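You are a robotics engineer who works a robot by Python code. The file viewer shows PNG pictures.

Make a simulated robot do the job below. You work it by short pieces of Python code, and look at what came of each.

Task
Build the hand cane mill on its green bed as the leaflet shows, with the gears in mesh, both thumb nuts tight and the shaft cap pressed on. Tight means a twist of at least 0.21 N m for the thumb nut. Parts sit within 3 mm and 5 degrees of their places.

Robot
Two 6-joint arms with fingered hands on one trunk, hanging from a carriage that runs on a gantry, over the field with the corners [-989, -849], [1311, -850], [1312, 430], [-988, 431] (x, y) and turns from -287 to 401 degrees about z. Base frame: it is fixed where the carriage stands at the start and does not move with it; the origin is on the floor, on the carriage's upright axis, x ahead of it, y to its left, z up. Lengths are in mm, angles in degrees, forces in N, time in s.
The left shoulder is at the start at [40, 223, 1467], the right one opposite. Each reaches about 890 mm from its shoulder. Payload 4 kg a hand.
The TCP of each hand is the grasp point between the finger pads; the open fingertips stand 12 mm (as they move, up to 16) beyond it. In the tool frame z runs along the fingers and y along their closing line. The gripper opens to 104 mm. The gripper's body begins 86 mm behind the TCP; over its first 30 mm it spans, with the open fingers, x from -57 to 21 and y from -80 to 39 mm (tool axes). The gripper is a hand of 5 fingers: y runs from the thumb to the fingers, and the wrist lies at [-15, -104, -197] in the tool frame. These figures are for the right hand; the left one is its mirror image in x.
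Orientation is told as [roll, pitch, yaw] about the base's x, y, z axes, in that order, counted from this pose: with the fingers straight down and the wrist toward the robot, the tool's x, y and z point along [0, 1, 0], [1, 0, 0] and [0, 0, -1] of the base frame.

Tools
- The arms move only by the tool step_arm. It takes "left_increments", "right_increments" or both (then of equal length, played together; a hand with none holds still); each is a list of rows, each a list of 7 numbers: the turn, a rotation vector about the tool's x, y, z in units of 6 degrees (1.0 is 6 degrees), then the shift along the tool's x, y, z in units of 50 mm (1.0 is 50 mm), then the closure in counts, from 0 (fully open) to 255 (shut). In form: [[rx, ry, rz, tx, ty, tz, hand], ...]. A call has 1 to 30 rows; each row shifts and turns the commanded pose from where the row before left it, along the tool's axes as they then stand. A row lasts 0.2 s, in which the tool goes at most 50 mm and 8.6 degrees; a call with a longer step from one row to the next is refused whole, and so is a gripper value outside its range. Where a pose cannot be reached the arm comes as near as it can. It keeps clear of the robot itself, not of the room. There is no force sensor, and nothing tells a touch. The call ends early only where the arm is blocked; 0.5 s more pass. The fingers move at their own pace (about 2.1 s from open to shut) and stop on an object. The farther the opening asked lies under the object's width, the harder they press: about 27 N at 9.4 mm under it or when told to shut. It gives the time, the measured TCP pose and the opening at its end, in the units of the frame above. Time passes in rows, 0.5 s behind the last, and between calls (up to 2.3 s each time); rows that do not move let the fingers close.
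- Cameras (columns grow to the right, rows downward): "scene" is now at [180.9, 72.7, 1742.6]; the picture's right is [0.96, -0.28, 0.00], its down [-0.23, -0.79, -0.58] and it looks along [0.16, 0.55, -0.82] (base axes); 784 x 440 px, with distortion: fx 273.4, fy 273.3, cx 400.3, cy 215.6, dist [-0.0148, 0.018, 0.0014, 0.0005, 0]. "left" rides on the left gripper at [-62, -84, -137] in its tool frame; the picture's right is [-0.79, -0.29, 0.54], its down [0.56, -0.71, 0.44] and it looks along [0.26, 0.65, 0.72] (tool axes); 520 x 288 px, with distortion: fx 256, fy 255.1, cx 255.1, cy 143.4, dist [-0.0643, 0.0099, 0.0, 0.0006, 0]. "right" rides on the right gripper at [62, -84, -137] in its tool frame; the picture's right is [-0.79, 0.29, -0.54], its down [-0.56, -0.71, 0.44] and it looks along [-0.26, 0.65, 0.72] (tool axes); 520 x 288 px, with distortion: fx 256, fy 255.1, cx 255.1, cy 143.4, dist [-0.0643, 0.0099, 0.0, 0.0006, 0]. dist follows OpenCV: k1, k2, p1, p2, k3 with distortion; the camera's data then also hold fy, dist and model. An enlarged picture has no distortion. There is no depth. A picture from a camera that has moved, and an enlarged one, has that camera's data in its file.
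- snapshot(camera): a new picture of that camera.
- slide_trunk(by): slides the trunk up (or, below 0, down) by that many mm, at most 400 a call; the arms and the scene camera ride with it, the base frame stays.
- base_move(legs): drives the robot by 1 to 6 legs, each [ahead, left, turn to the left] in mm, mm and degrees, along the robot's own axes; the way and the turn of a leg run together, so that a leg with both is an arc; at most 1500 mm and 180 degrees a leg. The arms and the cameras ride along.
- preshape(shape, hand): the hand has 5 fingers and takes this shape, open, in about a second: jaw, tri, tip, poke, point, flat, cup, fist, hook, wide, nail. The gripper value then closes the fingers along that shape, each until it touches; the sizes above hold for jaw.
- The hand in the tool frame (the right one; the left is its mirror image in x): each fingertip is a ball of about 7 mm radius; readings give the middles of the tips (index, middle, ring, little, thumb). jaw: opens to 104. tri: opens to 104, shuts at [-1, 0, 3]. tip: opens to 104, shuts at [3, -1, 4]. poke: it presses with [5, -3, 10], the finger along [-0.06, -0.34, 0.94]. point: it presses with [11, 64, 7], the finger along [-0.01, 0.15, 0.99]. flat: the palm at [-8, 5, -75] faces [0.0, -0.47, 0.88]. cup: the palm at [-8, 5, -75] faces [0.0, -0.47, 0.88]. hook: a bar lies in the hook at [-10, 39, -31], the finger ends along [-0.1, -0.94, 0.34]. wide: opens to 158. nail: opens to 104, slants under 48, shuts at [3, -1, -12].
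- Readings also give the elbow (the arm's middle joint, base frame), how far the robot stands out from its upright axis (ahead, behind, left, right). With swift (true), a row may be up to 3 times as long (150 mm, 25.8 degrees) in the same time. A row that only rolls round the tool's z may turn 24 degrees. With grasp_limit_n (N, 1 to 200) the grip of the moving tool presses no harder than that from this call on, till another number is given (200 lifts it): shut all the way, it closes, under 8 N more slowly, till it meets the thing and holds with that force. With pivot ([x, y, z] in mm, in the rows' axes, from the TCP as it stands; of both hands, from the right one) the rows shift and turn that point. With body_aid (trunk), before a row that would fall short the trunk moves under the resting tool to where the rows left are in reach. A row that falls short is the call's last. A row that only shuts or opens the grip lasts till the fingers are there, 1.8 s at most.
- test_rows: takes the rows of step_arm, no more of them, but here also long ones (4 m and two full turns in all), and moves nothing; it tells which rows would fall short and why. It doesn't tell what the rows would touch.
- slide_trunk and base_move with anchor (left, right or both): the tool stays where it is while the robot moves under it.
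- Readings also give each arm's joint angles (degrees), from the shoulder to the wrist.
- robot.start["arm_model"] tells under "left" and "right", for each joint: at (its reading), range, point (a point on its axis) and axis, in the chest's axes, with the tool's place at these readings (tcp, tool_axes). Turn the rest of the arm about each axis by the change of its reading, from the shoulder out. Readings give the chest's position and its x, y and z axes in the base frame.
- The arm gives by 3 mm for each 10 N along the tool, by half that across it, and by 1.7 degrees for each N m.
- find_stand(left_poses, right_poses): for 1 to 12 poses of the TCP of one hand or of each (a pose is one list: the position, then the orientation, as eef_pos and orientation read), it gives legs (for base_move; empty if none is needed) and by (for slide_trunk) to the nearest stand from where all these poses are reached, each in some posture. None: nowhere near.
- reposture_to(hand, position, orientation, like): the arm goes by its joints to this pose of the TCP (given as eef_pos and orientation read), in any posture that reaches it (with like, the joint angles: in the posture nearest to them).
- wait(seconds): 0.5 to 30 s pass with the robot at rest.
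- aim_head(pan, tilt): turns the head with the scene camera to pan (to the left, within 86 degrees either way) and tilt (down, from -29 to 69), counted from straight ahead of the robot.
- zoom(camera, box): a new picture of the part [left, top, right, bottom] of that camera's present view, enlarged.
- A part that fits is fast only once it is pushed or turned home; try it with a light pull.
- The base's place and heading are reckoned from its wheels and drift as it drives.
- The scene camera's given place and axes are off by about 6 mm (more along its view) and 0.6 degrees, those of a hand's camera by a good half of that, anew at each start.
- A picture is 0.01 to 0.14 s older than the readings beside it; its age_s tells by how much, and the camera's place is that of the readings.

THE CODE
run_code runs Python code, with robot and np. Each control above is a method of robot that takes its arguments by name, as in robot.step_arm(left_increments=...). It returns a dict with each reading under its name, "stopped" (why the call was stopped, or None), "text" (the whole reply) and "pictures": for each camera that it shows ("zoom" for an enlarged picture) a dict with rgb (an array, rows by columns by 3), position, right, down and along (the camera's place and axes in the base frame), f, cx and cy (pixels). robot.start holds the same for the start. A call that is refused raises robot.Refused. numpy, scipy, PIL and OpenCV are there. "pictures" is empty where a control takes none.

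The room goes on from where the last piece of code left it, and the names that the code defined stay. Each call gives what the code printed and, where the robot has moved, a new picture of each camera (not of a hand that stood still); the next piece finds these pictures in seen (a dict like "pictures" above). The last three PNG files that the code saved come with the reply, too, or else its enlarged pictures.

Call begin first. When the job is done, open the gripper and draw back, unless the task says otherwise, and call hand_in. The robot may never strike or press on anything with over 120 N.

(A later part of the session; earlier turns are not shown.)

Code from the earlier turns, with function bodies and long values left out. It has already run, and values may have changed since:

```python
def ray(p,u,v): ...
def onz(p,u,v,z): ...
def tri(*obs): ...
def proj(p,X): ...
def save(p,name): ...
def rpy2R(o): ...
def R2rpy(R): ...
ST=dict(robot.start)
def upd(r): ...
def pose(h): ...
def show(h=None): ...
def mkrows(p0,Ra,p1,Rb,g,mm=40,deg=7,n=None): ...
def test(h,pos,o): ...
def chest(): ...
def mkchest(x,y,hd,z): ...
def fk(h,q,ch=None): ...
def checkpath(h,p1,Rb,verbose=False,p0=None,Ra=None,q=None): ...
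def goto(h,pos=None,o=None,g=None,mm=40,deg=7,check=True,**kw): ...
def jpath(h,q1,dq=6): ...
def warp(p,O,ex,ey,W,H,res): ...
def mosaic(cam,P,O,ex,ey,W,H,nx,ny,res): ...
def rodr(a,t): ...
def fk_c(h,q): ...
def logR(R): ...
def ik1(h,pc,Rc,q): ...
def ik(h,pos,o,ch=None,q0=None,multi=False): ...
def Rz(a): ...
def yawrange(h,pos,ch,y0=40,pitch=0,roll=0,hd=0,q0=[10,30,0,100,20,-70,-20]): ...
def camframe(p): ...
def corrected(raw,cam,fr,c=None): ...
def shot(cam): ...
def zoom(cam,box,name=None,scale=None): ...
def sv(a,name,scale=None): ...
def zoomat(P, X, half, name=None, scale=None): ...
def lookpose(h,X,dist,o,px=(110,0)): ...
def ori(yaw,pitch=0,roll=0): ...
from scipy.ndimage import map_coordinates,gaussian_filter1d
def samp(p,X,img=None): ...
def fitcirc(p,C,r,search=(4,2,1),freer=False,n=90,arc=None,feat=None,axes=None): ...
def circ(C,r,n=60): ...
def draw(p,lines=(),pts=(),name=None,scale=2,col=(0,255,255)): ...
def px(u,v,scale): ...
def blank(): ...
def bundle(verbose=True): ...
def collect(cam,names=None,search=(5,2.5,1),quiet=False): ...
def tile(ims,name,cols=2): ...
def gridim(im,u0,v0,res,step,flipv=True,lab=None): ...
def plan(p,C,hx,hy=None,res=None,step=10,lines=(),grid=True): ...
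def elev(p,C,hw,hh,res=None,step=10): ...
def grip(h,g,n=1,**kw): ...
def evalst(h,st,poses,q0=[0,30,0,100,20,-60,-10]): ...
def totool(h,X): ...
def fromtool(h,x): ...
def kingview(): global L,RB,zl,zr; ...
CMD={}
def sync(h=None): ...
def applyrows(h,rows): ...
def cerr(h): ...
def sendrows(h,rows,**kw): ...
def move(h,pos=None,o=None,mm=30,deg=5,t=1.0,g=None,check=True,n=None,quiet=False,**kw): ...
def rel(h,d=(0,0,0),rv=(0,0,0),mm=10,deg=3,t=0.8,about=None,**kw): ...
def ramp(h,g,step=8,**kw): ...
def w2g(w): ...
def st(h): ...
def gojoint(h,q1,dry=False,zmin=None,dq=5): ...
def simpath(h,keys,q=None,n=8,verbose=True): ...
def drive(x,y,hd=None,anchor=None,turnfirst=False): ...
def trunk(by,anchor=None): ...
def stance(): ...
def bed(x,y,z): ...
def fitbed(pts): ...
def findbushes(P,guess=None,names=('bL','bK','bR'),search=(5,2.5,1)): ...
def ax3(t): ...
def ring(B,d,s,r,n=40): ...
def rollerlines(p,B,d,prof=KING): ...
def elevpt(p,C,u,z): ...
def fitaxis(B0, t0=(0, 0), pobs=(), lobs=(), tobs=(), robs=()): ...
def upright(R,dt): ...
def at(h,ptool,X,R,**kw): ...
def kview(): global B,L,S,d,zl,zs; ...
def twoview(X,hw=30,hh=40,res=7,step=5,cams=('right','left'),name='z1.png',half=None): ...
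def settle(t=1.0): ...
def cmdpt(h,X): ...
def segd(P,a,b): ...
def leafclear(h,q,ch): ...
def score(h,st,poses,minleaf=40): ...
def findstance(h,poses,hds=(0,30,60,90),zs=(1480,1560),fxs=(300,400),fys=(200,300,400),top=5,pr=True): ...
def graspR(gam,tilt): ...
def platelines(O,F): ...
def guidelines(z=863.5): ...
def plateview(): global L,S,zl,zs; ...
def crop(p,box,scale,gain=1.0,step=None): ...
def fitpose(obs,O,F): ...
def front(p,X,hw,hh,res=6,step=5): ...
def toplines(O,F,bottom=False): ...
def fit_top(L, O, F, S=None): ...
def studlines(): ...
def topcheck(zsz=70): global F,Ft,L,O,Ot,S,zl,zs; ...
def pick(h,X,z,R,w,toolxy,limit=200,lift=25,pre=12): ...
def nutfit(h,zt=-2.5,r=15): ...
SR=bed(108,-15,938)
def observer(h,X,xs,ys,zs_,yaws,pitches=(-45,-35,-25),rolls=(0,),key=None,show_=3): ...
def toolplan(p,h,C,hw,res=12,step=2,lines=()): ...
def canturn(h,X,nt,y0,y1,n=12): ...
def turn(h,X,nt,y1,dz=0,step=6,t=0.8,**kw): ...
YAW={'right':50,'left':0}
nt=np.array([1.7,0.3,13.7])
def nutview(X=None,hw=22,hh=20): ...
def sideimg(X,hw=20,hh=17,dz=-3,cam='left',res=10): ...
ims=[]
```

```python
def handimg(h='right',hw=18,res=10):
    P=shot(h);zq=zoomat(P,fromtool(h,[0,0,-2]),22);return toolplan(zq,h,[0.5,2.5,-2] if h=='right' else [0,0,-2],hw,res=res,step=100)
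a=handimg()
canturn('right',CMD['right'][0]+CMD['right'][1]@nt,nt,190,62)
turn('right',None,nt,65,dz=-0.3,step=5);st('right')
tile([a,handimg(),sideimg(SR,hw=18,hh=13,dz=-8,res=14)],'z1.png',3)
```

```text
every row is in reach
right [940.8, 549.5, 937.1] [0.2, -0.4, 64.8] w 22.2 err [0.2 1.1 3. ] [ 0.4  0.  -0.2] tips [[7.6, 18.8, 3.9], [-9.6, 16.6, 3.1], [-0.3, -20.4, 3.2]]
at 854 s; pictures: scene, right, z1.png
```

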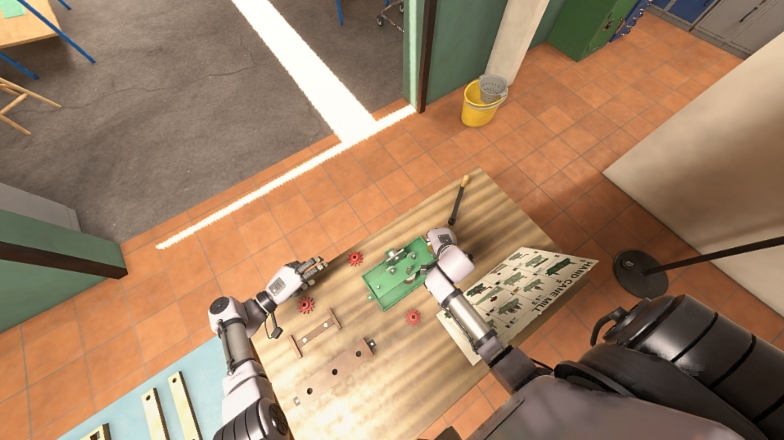

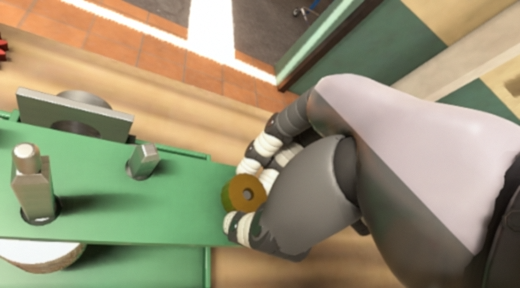

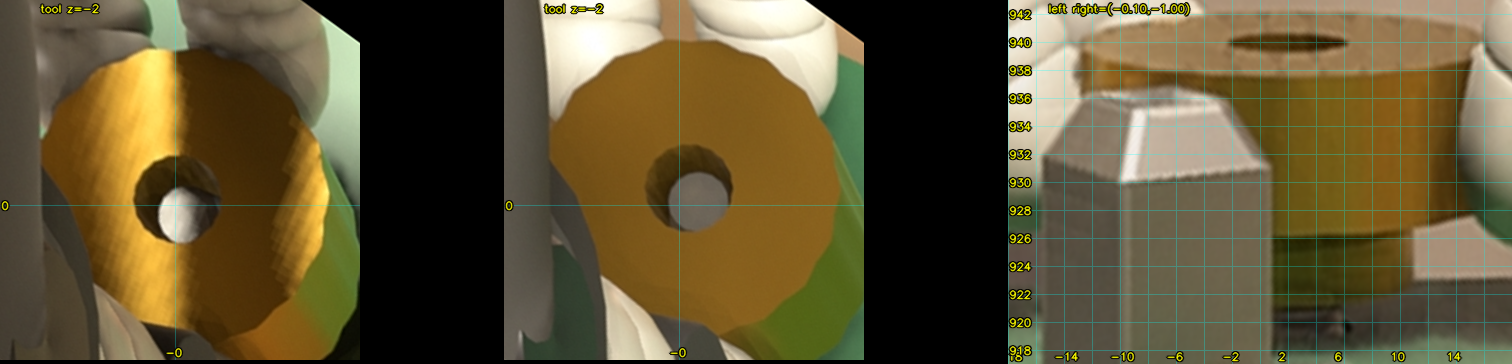

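```python
def knurl(h,zt=-2,N=None,ret=False,r0=15,c0=None):
    P=shot(h);R=pose(h)[1];X=fromtool(h,[0.5,2.5,zt] if h=='right' else [0,0,zt]) if c0 is None else fromtool(h,c0);zq=zoomat(P,X,20)
    ax=(R[:,0],R[:,1]);arc=(-20,140) if h=='right' else (40,200)
    C,r,qq=fitcirc(zq,X,r0,search=(2.5,1.2,.8),axes=ax,arc=(arc[0]-50,arc[1]+10))
    th=np.radians(np.arange(arc[0]+30,arc[1],0.5));U=np.cos(th)[:,None]*ax[0]+np.sin(th)[:,None]*ax[1]
    ds=np.arange(-1.6,1.6,0.03);V=np.nan_to_num(samp(zq,C+U[:,None,:]*(r+ds)[None,:,None]))
    sat=(V[...,0]-V[...,2])/(V.sum(-1)+20);G=-gaussian_filter1d(sat,4,axis=1,order=1,mode='nearest');d=ds[G.argmax(1)]
    d=np.clip(d-gaussian_filter1d(d,25,mode='nearest'),-.4,.4)
    if ret: return th,d
    z=(d*np.exp(1j*N*th)).mean();return np.degrees(np.angle(z))/N,abs(z),totool(h,C)
th,d=knurl('right',ret=True)
print([(n,round(abs((d*np.exp(1j*n*th)).mean()),3)) for n in range(12,30,2)])
def regrip(h,X,nt,y,limit,w=30,zt=None):
    ramp(h,w2g(w+14),16)
    turn(h,X,nt,y,step=8,t=0.5)
    ramp(h,w2g(w+3),10);ramp(h,w2g(w-6),5,grasp_limit_n=limit);grip(h,255,3,grasp_limit_n=limit)
axis=CMD['right'][0]+CMD['right'][1]@nt;print(axis,CMD['right'][0])
nt=np.array([1.0,0.2,13.7]);axis[2]-=0.3
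regrip('right',axis,nt,190,12);st('right');print(knurl('right',N=20))
turn('right',None,nt,65,dz=-0.4,step=6);st('right');print(knurl('right',N=20))
tile([handimg(),sideimg(SR,hw=18,hh=13,dz=-8,res=14)],'z1.png',3)
```

```text
[(12, np.float64(0.014)), (14, np.float64(0.027)), (16, np.float64(0.023)), (18, np.float64(0.086)), (20, np.float64(0.034)), (22, np.float64(0.014)), (24, np.float64(0.002)), (26, np.float64(0.003)), (28, np.float64(0.005))]
[939.2 549.4 920.4] [940.6 548.4 934.1]
right [939.9, 553.0, 935.8] [-0.2, 0.3, -170.0] w 24.1 err [0.7 2.6 2. ] [ 0.2 -0.3  0. ] tips [[6.4, 20.8, 4.3], [-10.0, 16.6, 2.7], [-0.4, -18.1, 3.0]]
(np.float64(-4.994208683329944), np.float64(0.02388870613442965), array([-0.7,  4.9, -2. ]))
right [941.5, 549.3, 936.1] [-0.3, -0.4, 64.8] w 21.9 err [1.5 0.5 2.7] [ 0.2 -0.4 -0.2] tips [[7.0, 20.0, 3.6], [-9.6, 15.5, 3.7], [0.5, -19.5, 2.6]]
(np.float64(-6.352364362323087), np.float64(0.026950626061446426), array([ 1.4,  2.7, -2. ]))
at 871 s; pictures: scene, z1.png
```

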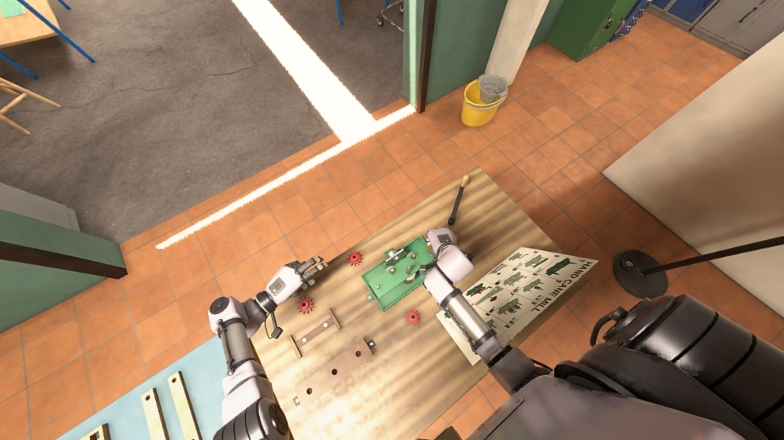

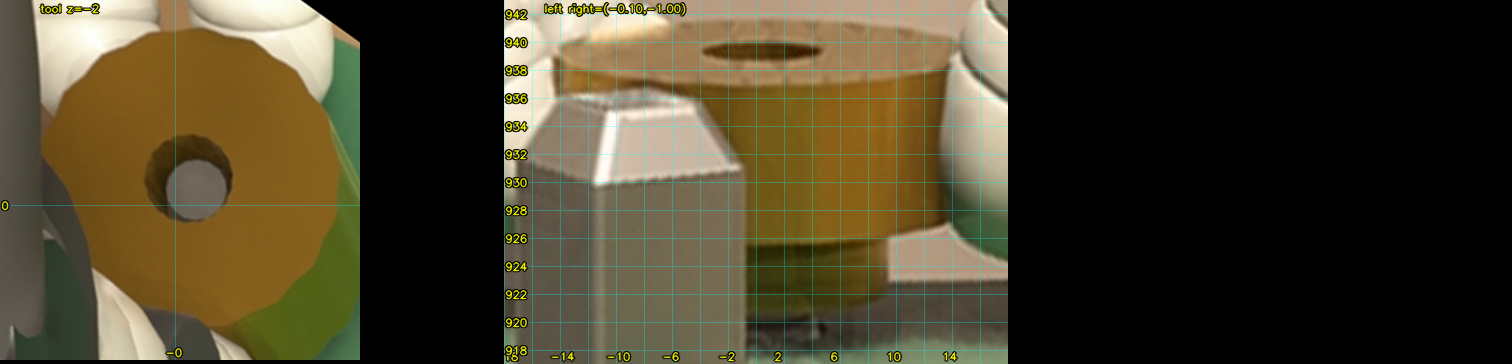

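```python
def stroke(h,axis,nt,y0,y1,limit,nseg=4,dz=-0.5):
    regrip(h,axis,nt,y0,limit);settle(.5)
    out=[]
    for i,y in enumerate(np.linspace(y0,y1,nseg+1)):
        if i: turn(h,None,nt,float(y),dz=dz/nseg,step=5,t=.5)
        k=knurl(h,N=18);out.append('%d: ph %.1f (%.2f) yawerr %.1f w %.1f'%(y,k[0],k[1],cerr(h)[1][2],ST[h+'_width']))
    print(' | '.join(out));axis[2]+=dz
axis[2]=920.3;ims=[]
for i in range(2):
    stroke('right',axis,nt,190,66,12);ims.append(sideimg(SR,hw=18,hh=13,dz=-8,res=14))
tile(ims,'z1.png',3)
```

```text
190: ph -9.3 (0.07) yawerr -0.2 w 23.8 | 159: ph 7.3 (0.08) yawerr 0.2 w 22.8 | 128: ph 7.0 (0.10) yawerr -0.0 w 23.3 | 97: ph 3.1 (0.09) yawerr -0.1 w 22.0 | 66: ph 1.7 (0.09) yawerr -0.0 w 21.9
190: ph 7.6 (0.07) yawerr -0.4 w 25.2 | 159: ph 3.9 (0.08) yawerr -0.3 w 24.8 | 128: ph 4.8 (0.09) yawerr -0.4 w 24.9 | 97: ph 2.1 (0.09) yawerr -0.2 w 24.3 | 66: ph 2.4 (0.09) yawerr 0.0 w 24.2
at 913 s; pictures: scene, z1.png
```

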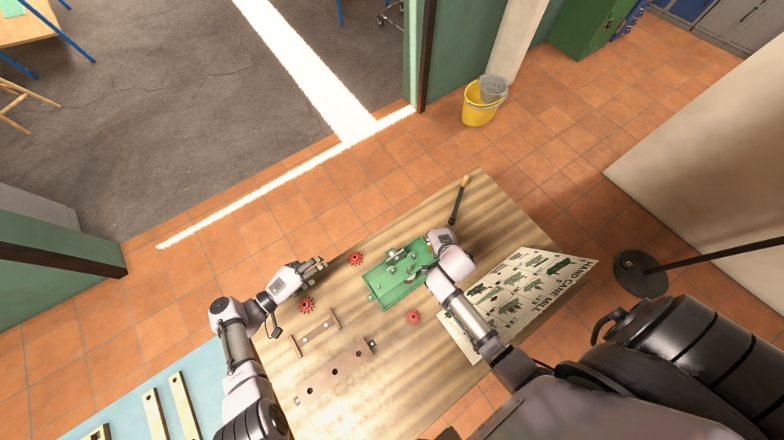

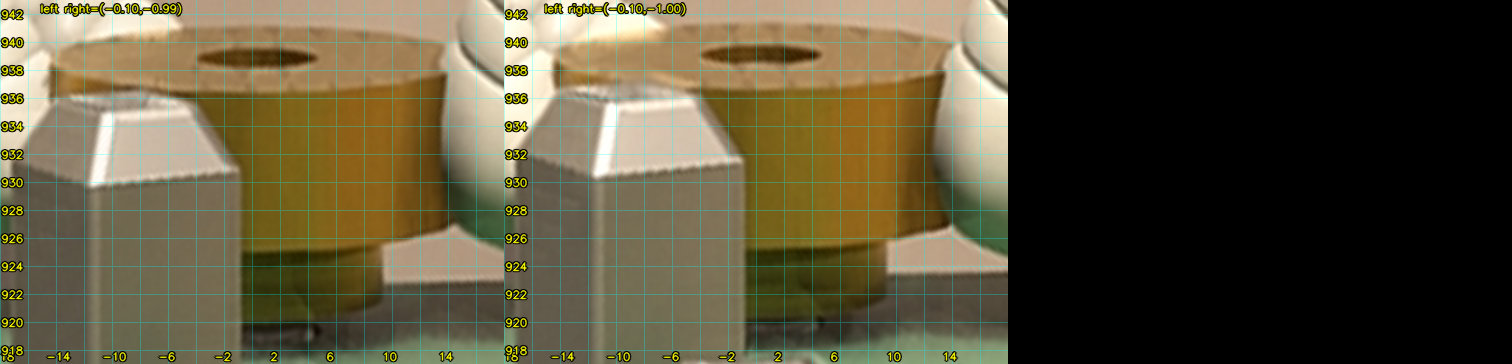

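```python
import inspect
print(axis,nt,YAW)
ims=[sideimg(SR)]
for i in range(2):
    stroke('right',axis,nt,190,66,12)
    ims.append(sideimg(SR))
tile(ims,'z1.png',3);print(SR,axis)
```

```text
[939.2 549.4 919.3] [ 1.   0.2 13.7] {'right': 66.0, 'left': 0}
190: ph -4.8 (0.03) yawerr -0.2 w 24.2 | 159: ph 6.8 (0.07) yawerr -0.3 w 24.2 | 128: ph 8.9 (0.08) yawerr -0.2 w 23.6 | 97: ph 8.0 (0.09) yawerr -0.4 w 23.2 | 66: ph 2.8 (0.09) yawerr -0.3 w 23.7
190: ph 7.6 (0.09) yawerr -0.0 w 24.1 | 159: ph -9.6 (0.05) yawerr 0.1 w 24.1 | 128: ph 7.9 (0.06) yawerr -0.4 w 24.2 | 97: ph 8.4 (0.07) yawerr -0.3 w 23.6 | 66: ph -9.1 (0.09) yawerr -0.3 w 22.2
[939.5 550.1 938. ] [939.2 549.4 918.3]
at 954 s; pictures: scene, z1.png
```

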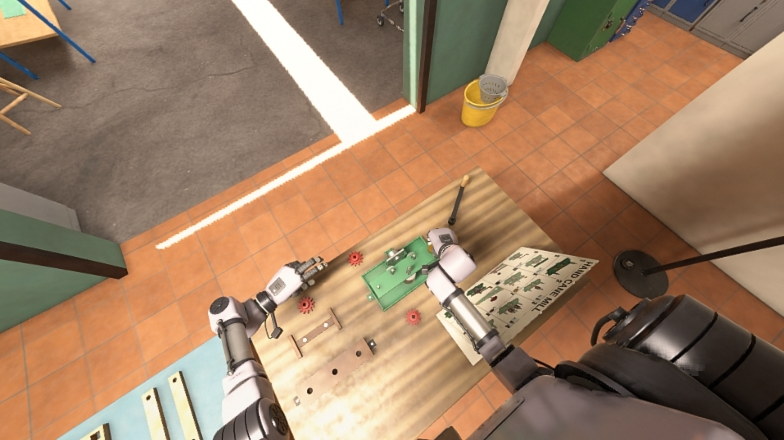

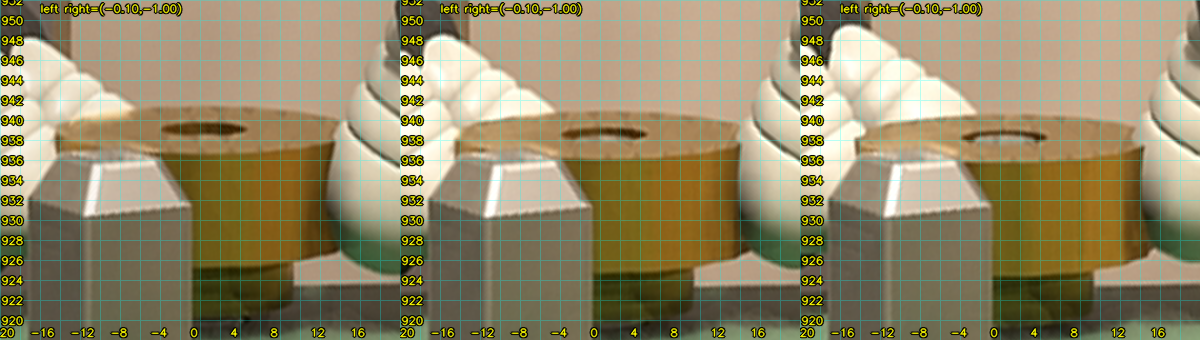

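```python
ims=[sideimg(SR,hw=18,hh=14,dz=-8,res=11)]
for i in range(2):
    stroke('right',axis,nt,190,66,12,dz=-0.3)
    ims.append(sideimg(SR,hw=18,hh=14,dz=-8,res=11))
tile(ims,'z1.png',3);print(axis);sv(handimg(),'z2.png')
```

```text
190: ph 2.1 (0.01) yawerr -0.3 w 26.3 | 159: ph -10.0 (0.02) yawerr 0.1 w 26.5 | 128: ph -3.8 (0.09) yawerr -0.2 w 25.4 | 97: ph -1.0 (0.07) yawerr -0.1 w 25.0 | 66: ph 8.5 (0.08) yawerr -0.4 w 23.5
190: ph -9.0 (0.02) yawerr -0.2 w 26.1 | 159: ph 3.1 (0.07) yawerr 0.3 w 25.9 | 128: ph 8.9 (0.06) yawerr 0.0 w 24.6 | 97: ph 8.9 (0.07) yawerr -0.2 w 25.4 | 66: ph 0.8 (0.04) yawerr -0.5 w 23.2
[939.2 549.4 917.7]
at 995 s; pictures: scene, z1.png, z2.png
```

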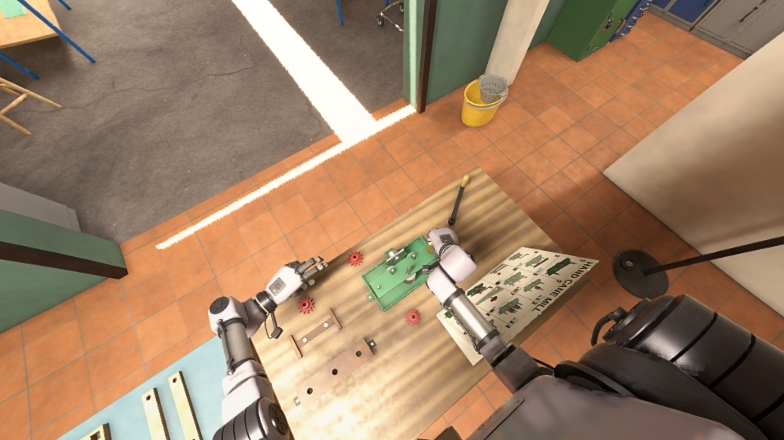

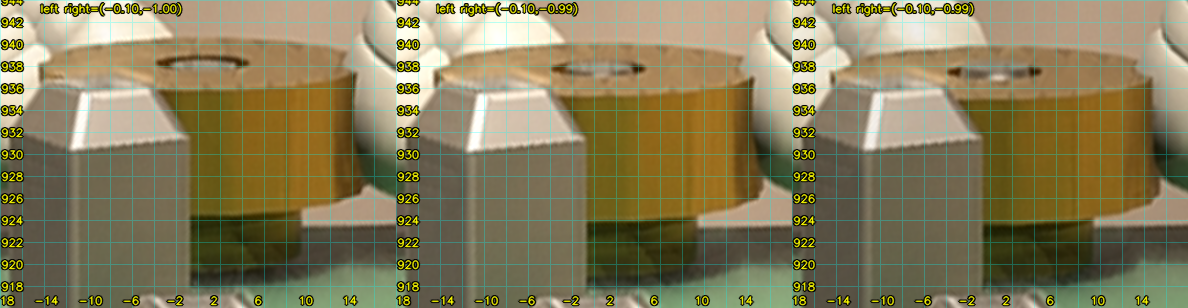

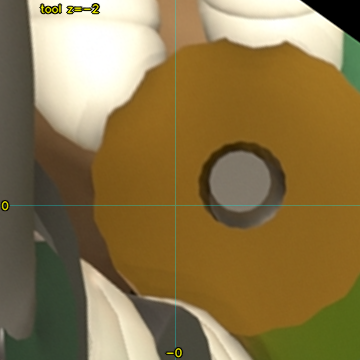

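```python
h='right'
print(cerr(h), CMD[h][0]+CMD[h][1]@nt)
ramp(h,w2g(44),16);settle(.6)
ims=[];D=[]
for y in (66,128,190):
    turn(h,axis,nt,y,step=8,t=0.9)
    P=shot(h);X=np.array([SR[0],SR[1],937.3]);zq=zoomat(P,X,24)
    C,r,qq=fitcirc(zq,X,4.3,search=(6,2.5,1.0),freer=False)
    ims.append(toolplan(zq,h,totool(h,X),22,res=9,step=5))
    print(y,np.round(C,1),np.round(totool(h,C),1),np.round(totool(h,X),1),cerr(h))
tile(ims,'z1.png',3)
```

```text
(array([ 5.8, -2.6,  3.8]), array([ 0.5, -0.1, -0.5])) [939.2 549.4 917.7]
66 [940.3 549.9 937.3] [ 7.7  0.5 -2.2] [ 8.5  0.3 -2.2] (array([ 7.1, -2.5,  3.7]), array([ 0.4, -0.3, -0.6]))
128 [938.5 552.1 937.3] [ 3.2  9.9 -0.7] [ 3.6  7.7 -0.7] (array([ 6.9, -3.7,  5.2]), array([ 0.1,  0.1, -0.3]))
190 [939.5 550.7 937.3] [-5.3  4.  -1.5] [-4.8  4.1 -1.5] (array([ 5.1, -4.3,  4.4]), array([ 0.4, -0. , -0.4]))
at 1006 s; pictures: scene, right, z1.png
```

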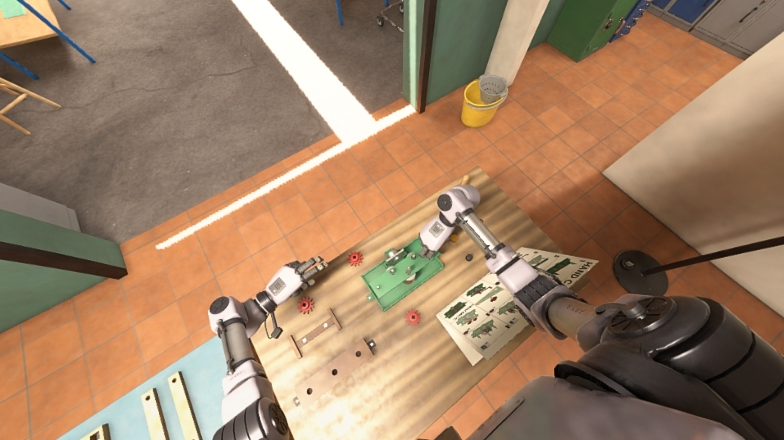

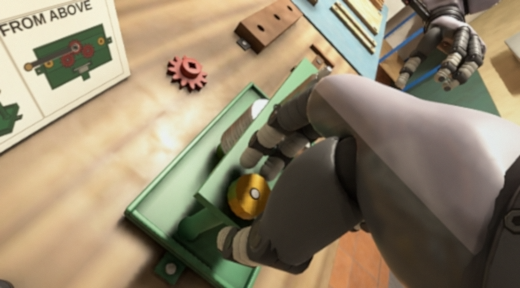

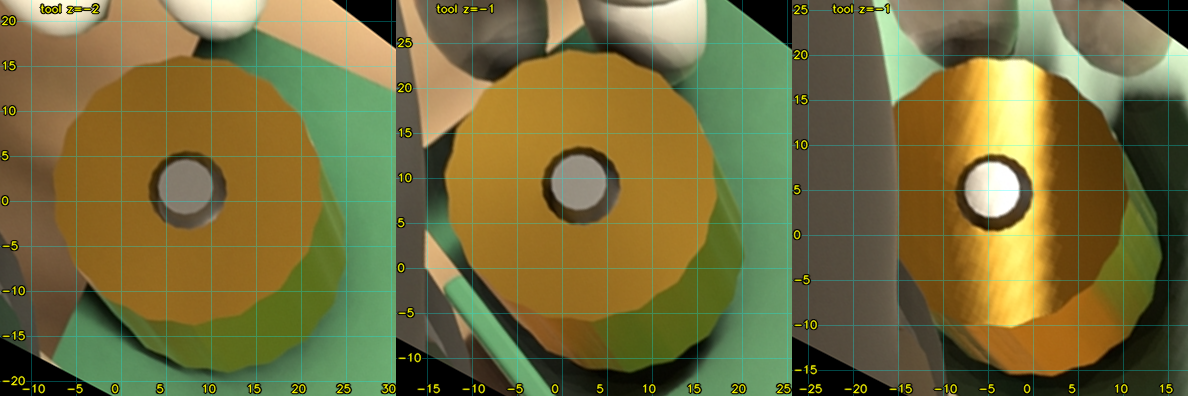

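```python
h='right'
CMD[h]=(CMD[h][0]+np.array([6.4,-3.5,4.4]),CMD[h][1])
axis=np.array([939.4,550.3,921.3]);nt=np.array([0.0,0.2,13.7])
turn(h,axis,nt,189,t=.9);turn(h,axis,nt,190,t=.9)
print(cerr(h),pose(h)[0])
def nutpos(h,ztop,S):
    P=shot(h);X=np.array([S[0],S[1],ztop]);zq=zoomat(P,X,24)
    C,r,qq=fitcirc(zq,X,4.3,search=(6,2.5,1.0),freer=False);return np.round(totool(h,C),1)
print(nutpos(h,937.3,SR))
def stroke2(h,axis,nt,y0,y1,limit,nseg=4,dz=0,w=30):
    ramp(h,w2g(w+14),16);settle(.3)
    turn(h,axis,nt,y0,step=8,t=0.7)
    e,a=cerr(h)
    if np.linalg.norm(e)>1.8:
        print('resync',np.round(e,1));CMD[h]=(CMD[h][0]+e,CMD[h][1]);turn(h,axis,nt,y0,step=8,t=0.6)
    ramp(h,w2g(w+3),10);ramp(h,w2g(w-6),5,grasp_limit_n=limit);grip(h,255,3,grasp_limit_n=limit);settle(.4)
    out=[]
    for i,y in enumerate(np.linspace(y0,y1,nseg+1)):
        if i: turn(h,None,nt,float(y),dz=dz/nseg,step=5,t=.5)
        k=knurl(h,N=18);e,a=cerr(h);out.append('%d: ph %.1f (%.2f) ye %.1f w %.1f e %s c %s'%(y,k[0],k[1],a[2],ST[h+'_width'],np.round(e),np.round(k[2][:2],1)))
    print('\n'.join(out));axis[2]+=dz
ims=[sideimg(SR,hw=18,hh=14,dz=-8,res=11)]
stroke2(h,axis,nt,190,66,12)
ims.append(sideimg(SR,hw=18,hh=14,dz=-8,res=11));ims.append(handimg());tile(ims,'z1.png',3)
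```

```text
(array([-0.2,  0.5, -0.1]), array([ 0.4,  0.1, -0.4])) [939.4 550.8 934.9]
[ 0.6  1.4 -2.4]
190: ph -3.0 (0.10) ye -0.4 w 25.6 e [ 2.  1. -1.] c [-0.4  1.9]
159: ph -3.6 (0.08) ye -0.2 w 24.9 e [ 1.  1. -1.] c [-0.   2.7]
128: ph -4.7 (0.07) ye -0.2 w 24.9 e [ 1. -1. -0.] c [-0.9  2.4]
97: ph -6.4 (0.05) ye -0.3 w 25.2 e [ 1. -1. -0.] c [ 0.9 -0.3]
66: ph -7.0 (0.05) ye -0.1 w 25.2 e [-0. -0.  0.] c [-1.9  0.7]
at 1024 s; pictures: scene, right, z1.png
```

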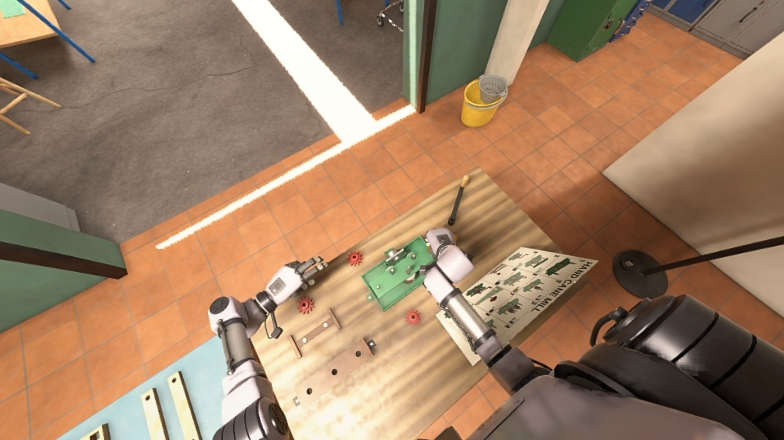

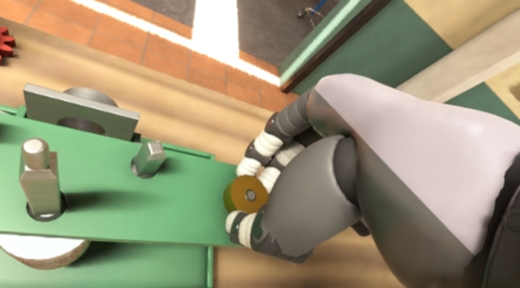

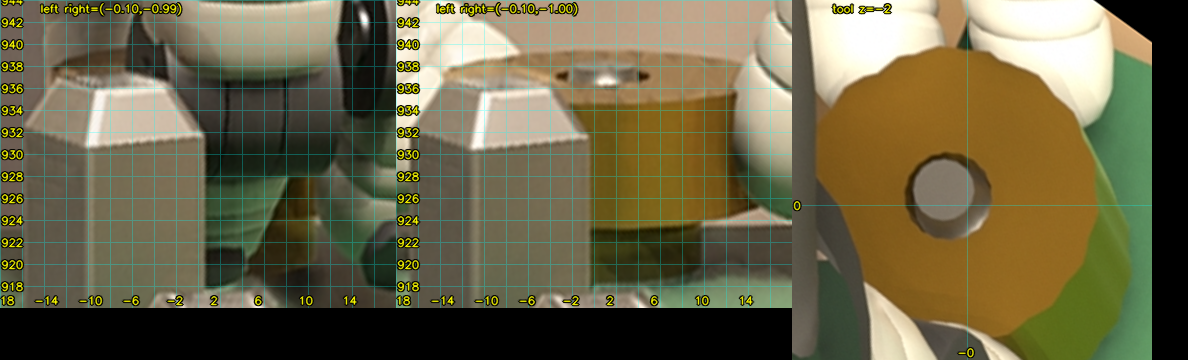

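```python
ims=[]
for i in range(2):
    stroke2(h,axis,nt,190,66,12,nseg=6,dz=-0.2)
    ims.append(sideimg(SR,hw=18,hh=14,dz=-8,res=11))
ims.append(handimg());tile(ims,'z1.png',3)
```

```text
190: ph -3.0 (0.07) ye -0.6 w 23.8 e [-0.  1.  0.] c [-0.9 -0.4]
169: ph -2.3 (0.07) ye -0.4 w 23.7 e [-0.  1.  0.] c [-0.8  1.9]
148: ph -5.1 (0.07) ye -0.5 w 23.5 e [-0.  0.  0.] c [-1.1  0.3]
128: ph -7.2 (0.08) ye -0.0 w 23.0 e [ 1. -1.  0.] c [-1.7  2.4]
107: ph 5.2 (0.04) ye -0.2 w 23.2 e [ 0. -1.  0.] c [-1.8  1.8]
86: ph -0.6 (0.04) ye 0.0 w 24.2 e [-0. -1. -0.] c [-0.6  1.1]
66: ph 3.0 (0.07) ye -0.1 w 24.1 e [ 2.  0. -0.] c [ 0.9 -0.1]
190: ph 6.1 (0.04) ye -0.5 w 23.6 e [ 1. -0. -0.] c [-1.4  2.3]
169: ph 5.7 (0.04) ye -0.1 w 21.6 e [0. 3. 2.] c [2.3 0.7]
148: ph -5.7 (0.04) ye 0.4 w 21.0 e [ 5.  5. -0.] c [5.2 3.2]
128: ph 9.9 (0.01) ye 0.1 w 22.2 e [3. 3. 1.] c [2.5 2.9]
107: ph -6.8 (0.05) ye -0.0 w 22.9 e [-1. -0.  1.] c [-1.8  0.6]
86: ph -6.5 (0.08) ye 0.1 w 24.0 e [ 1. -2. -1.] c [0.4 2.8]
66: ph -8.3 (0.06) ye -0.1 w 24.2 e [ 1. -1.  1.] c [0.4 0.3]
at 1072 s; pictures: scene, z1.png
```

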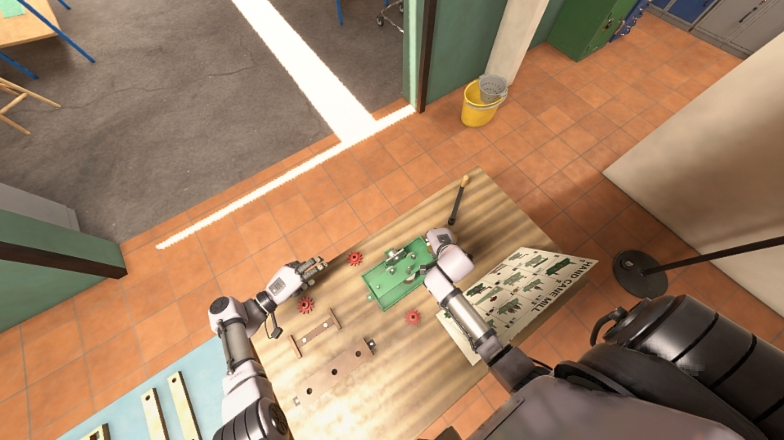

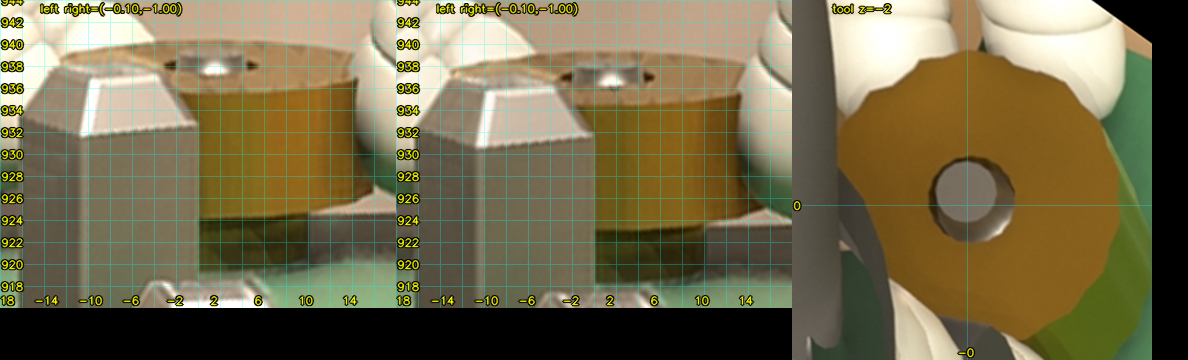

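```python
stroke2(h,axis,nt,130,94,20,nseg=9,dz=0)
tile([sideimg(SR,hw=18,hh=14,dz=-8,res=11),handimg()],'z1.png',2)
```

```text
130: ph -4.8 (0.08) ye -0.0 w 20.6 e [0. 1. 0.] c [-0.9  1.3]
126: ph -9.4 (0.07) ye 0.1 w 19.4 e [-0.  1.  1.] c [-0.9 -0.3]
122: ph 6.6 (0.07) ye -0.1 w 19.4 e [-1.  0. -0.] c [-1.7  0.2]
118: ph 3.3 (0.08) ye 0.2 w 19.3 e [-1.  0. -0.] c [-2.7  1.3]
114: ph 1.1 (0.07) ye 0.1 w 19.5 e [-1.  0. -0.] c [-1.5  0.2]
110: ph -1.6 (0.05) ye 0.4 w 19.6 e [-1. -0.  1.] c [-1.3 -0.2]
106: ph -1.9 (0.02) ye 0.0 w 19.6 e [-1. -0.  1.] c [-2.4  0.6]
102: ph -4.8 (0.01) ye 0.5 w 19.6 e [-1. -0.  1.] c [-1.7  0.4]
98: ph -8.4 (0.02) ye 0.2 w 19.6 e [-1.  0.  1.] c [-1.3  0.7]
94: ph 9.1 (0.03) ye 0.2 w 19.6 e [-2.  0.  1.] c [-1.7  0. ]
at 1092 s; pictures: scene, right, z1.png
```

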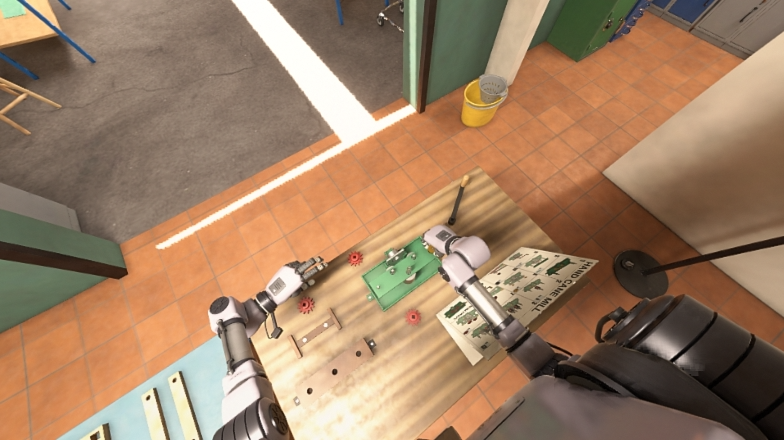

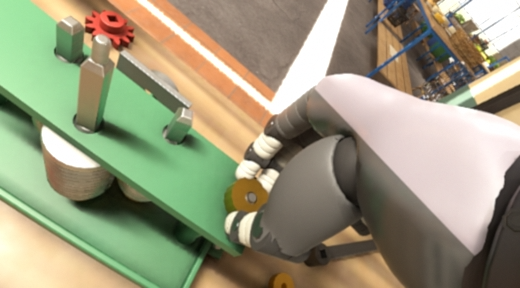

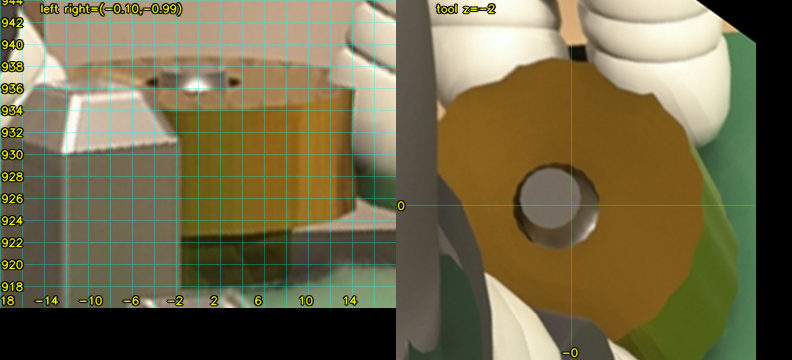

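```python
def absph(h,S,zt):
    # knurl phase in base frame, seen with open hand
    P=shot(h);X=np.array([S[0],S[1],zt]);zq=zoomat(P,X,22)
    C,r,qq=fitcirc(zq,X,4.3,search=(6,2.5,1.0),freer=False)
    k=knurl(h,N=18,c0=totool(h,C));return round(k[0],1),round(k[1],2)
def torqrun(h,axis,nt,y0,y1,limit,n,w=30):
    ramp(h,w2g(w+14),16);settle(.3);turn(h,axis,nt,y0,step=8,t=0.7)
    e,a=cerr(h)
    if np.linalg.norm(e)>1.8:
        print('resync',np.round(e,1));CMD[h]=(CMD[h][0]+e,CMD[h][1]);turn(h,axis,nt,y0,step=8,t=0.6)
    ph0=absph(h,axis,axis[2]+16)
    if limit:
        ramp(h,w2g(w+3),10);ramp(h,w2g(w-6),5,grasp_limit_n=limit);grip(h,255,3,grasp_limit_n=limit);settle(.4)
    ye=[];ws=[];es=[]
    for y in np.linspace(y0,y1,n+1)[1:]:
        turn(h,None,nt,float(y),step=3,t=.5);e,a=cerr(h);ye.append(a[2]);ws.append(ST[h+'_width']);es.append(np.linalg.norm(e))
        if np.linalg.norm(e)>7: print('big',e);break
    print('limit',limit,'ph0',ph0,'ye',np.round(ye,1),'mean %.2f'%np.mean(ye[1:]),'w',np.round(ws),'e',np.round(es))
torqrun(h,axis,nt,130,82,0,8)
torqrun(h,axis,nt,130,82,200,8)
ims=[sideimg(SR,hw=18,hh=14,dz=-8,res=11),handimg()]
torqrun(h,axis,nt,130,82,0,8)
tile(ims,'z1.png',2)
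```

```text
resync [ 0.8 -0.6  2.1]
limit 0 ph0 (np.float64(6.6), np.float64(0.1)) ye [-0.1 -0.2 -0.1  0.1  0.1 -0.1 -0.2  0.1] mean -0.04 w [43. 43. 43. 43. 43. 43. 43. 43.] e [2. 2. 2. 2. 2. 3. 3. 3.]
resync [-1.3  1.1 -2.1]
limit 200 ph0 (np.float64(6.5), np.float64(0.09)) ye [-0.1  0.5  0.5  0.4  0.6  0.6 -0.  -0.3] mean 0.33 w [21. 21. 21. 20. 20. 19. 20. 19.] e [1. 2. 2. 4. 3. 3. 3. 1.]
limit 0 ph0 (np.float64(6.8), np.float64(0.09)) ye [ 0.1  0.1  0.2 -0.3 -0.3 -0.2 -0.1 -0.3] mean -0.13 w [44. 44. 44. 44. 44. 44. 44. 44.] e [2. 2. 1. 1. 1. 2. 2. 1.]
at 1144 s; pictures: scene, right, z1.png
```

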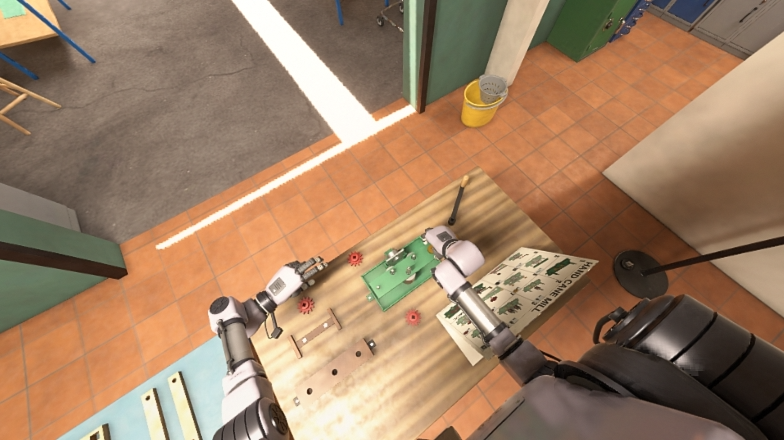

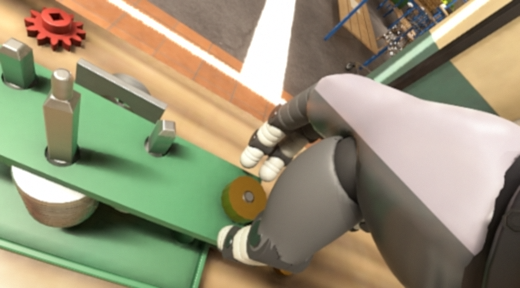

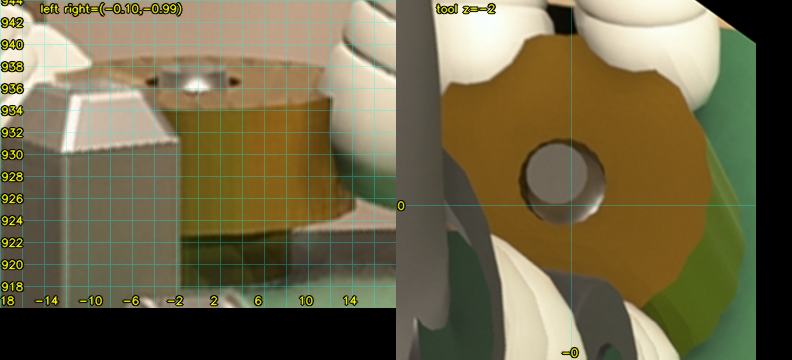

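```python
turn(h,axis,nt,110,step=8,t=0.3)
rel(h,[0,0,70],mm=12);sync(h);st(h)
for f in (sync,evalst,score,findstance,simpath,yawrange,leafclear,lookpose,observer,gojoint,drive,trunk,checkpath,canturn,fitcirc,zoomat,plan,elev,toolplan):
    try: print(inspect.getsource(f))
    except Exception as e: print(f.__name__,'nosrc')
```

```text
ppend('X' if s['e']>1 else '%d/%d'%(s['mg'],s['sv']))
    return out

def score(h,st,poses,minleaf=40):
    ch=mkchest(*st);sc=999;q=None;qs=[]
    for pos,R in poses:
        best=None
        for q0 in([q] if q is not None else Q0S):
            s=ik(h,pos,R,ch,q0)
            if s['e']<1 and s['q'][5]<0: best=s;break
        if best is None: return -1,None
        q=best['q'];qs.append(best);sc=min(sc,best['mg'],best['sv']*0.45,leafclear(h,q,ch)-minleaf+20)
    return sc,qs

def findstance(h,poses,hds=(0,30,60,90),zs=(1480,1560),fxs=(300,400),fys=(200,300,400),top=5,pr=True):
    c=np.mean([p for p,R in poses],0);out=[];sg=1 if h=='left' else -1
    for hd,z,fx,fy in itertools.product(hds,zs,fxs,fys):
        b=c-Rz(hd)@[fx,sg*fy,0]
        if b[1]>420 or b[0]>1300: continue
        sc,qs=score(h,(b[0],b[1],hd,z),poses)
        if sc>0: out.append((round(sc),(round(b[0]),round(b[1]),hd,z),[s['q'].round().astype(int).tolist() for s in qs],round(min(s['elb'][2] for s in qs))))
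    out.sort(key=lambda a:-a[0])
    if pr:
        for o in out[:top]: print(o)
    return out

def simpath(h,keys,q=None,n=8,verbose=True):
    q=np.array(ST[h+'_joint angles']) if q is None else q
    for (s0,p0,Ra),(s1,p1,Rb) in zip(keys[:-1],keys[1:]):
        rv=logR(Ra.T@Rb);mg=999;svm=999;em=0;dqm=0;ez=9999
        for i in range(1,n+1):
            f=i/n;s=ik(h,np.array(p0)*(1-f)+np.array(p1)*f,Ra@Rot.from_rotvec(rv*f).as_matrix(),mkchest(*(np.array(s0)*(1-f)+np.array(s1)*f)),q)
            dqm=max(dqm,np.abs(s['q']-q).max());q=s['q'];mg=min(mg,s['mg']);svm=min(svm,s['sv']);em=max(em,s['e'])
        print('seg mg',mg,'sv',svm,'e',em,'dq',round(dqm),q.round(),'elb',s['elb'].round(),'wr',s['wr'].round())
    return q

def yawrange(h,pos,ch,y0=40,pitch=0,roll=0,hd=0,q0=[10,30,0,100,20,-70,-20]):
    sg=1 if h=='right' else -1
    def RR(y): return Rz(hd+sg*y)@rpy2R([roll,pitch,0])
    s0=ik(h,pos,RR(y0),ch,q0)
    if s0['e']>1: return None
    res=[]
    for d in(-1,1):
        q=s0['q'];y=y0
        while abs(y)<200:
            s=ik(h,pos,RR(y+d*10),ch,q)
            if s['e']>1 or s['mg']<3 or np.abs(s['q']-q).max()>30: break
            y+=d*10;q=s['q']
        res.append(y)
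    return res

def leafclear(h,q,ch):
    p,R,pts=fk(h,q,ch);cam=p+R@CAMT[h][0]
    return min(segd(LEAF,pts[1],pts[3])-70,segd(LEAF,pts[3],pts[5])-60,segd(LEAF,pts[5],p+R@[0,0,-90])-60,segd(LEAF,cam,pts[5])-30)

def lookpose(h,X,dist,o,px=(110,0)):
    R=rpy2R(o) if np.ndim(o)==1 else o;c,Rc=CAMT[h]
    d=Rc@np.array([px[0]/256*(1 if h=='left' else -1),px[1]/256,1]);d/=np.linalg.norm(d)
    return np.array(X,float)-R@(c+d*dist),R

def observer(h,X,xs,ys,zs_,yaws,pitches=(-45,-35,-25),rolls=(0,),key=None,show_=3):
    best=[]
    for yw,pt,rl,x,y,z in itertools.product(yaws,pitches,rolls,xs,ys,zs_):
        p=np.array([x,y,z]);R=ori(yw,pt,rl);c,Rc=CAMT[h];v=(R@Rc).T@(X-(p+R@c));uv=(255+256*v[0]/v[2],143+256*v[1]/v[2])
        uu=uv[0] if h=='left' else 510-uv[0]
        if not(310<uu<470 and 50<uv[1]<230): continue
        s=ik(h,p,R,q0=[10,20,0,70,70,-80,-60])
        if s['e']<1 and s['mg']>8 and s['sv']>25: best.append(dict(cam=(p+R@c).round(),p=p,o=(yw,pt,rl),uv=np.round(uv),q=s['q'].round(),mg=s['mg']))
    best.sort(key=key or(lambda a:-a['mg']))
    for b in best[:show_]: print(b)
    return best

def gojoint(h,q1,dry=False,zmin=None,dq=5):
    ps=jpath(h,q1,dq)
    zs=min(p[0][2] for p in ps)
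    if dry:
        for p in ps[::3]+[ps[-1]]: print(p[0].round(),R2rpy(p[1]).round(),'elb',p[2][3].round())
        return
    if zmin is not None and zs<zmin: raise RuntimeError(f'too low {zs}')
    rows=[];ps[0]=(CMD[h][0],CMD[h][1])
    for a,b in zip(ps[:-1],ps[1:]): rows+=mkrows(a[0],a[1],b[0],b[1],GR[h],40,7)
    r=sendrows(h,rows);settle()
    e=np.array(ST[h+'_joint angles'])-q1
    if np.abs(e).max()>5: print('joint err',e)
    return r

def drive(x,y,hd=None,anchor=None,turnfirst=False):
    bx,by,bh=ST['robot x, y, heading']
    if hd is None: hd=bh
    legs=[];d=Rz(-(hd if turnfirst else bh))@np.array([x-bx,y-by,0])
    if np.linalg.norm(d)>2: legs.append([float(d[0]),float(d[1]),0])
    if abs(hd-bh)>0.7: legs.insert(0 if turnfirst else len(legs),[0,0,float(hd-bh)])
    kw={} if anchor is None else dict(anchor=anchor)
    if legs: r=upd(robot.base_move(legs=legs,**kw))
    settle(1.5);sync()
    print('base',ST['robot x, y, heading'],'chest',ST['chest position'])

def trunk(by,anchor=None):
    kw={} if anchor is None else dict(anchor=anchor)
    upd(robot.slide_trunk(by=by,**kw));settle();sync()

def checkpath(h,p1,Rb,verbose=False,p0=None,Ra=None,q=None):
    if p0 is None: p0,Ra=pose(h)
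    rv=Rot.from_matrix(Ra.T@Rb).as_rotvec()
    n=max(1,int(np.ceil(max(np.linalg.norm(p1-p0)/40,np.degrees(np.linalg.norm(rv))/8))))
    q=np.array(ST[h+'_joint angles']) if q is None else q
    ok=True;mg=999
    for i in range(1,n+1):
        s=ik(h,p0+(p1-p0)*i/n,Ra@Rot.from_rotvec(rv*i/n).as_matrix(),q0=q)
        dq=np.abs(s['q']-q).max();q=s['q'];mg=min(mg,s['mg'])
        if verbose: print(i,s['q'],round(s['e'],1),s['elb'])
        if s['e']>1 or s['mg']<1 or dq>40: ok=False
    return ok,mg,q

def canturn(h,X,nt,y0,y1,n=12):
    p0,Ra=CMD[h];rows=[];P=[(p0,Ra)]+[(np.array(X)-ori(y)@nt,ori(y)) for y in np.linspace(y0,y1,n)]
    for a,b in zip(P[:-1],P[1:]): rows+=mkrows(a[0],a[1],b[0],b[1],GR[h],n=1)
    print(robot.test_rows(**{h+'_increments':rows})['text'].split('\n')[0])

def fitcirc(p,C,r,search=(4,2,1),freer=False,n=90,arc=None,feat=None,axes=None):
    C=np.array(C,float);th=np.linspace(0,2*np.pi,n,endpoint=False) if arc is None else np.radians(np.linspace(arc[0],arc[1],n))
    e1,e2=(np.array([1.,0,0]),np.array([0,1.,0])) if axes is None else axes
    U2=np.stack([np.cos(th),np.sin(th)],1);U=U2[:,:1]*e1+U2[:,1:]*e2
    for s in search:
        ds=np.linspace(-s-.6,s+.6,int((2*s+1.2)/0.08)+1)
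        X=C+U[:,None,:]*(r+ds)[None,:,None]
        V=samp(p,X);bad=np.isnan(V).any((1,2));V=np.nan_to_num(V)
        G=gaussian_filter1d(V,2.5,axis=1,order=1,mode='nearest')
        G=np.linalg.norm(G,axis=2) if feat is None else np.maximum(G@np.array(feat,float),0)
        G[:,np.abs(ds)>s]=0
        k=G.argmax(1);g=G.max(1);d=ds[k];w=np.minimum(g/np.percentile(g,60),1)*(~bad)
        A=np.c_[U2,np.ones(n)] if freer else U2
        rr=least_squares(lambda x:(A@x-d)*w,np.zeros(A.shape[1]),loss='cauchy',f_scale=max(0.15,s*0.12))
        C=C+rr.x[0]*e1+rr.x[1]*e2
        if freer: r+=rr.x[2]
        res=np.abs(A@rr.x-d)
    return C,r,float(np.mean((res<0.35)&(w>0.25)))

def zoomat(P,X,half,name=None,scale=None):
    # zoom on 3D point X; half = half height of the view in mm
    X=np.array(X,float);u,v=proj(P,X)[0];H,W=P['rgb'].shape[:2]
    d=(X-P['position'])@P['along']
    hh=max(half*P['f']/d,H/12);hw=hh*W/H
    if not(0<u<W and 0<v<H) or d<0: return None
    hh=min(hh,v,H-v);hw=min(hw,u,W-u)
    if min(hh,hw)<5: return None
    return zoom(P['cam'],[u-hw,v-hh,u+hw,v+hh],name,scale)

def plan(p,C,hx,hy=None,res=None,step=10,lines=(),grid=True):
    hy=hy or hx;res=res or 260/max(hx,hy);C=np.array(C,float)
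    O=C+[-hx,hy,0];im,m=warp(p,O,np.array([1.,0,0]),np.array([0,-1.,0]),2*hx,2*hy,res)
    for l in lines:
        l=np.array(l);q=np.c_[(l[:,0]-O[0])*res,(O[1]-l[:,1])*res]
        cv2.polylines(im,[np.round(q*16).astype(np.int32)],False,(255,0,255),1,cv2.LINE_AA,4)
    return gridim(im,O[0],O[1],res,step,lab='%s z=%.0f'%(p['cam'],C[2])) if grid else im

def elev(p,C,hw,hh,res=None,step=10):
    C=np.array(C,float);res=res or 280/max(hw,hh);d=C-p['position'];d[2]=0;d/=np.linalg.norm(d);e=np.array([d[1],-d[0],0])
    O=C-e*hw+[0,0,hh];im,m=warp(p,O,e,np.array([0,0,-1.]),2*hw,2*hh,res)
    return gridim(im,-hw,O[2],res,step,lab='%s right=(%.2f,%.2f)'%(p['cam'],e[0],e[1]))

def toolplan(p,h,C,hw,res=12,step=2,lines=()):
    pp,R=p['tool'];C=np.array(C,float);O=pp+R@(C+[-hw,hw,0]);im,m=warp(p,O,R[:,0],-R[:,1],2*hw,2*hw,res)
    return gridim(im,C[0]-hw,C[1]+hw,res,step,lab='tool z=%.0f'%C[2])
at 1148 s; pictures: scene, right
```

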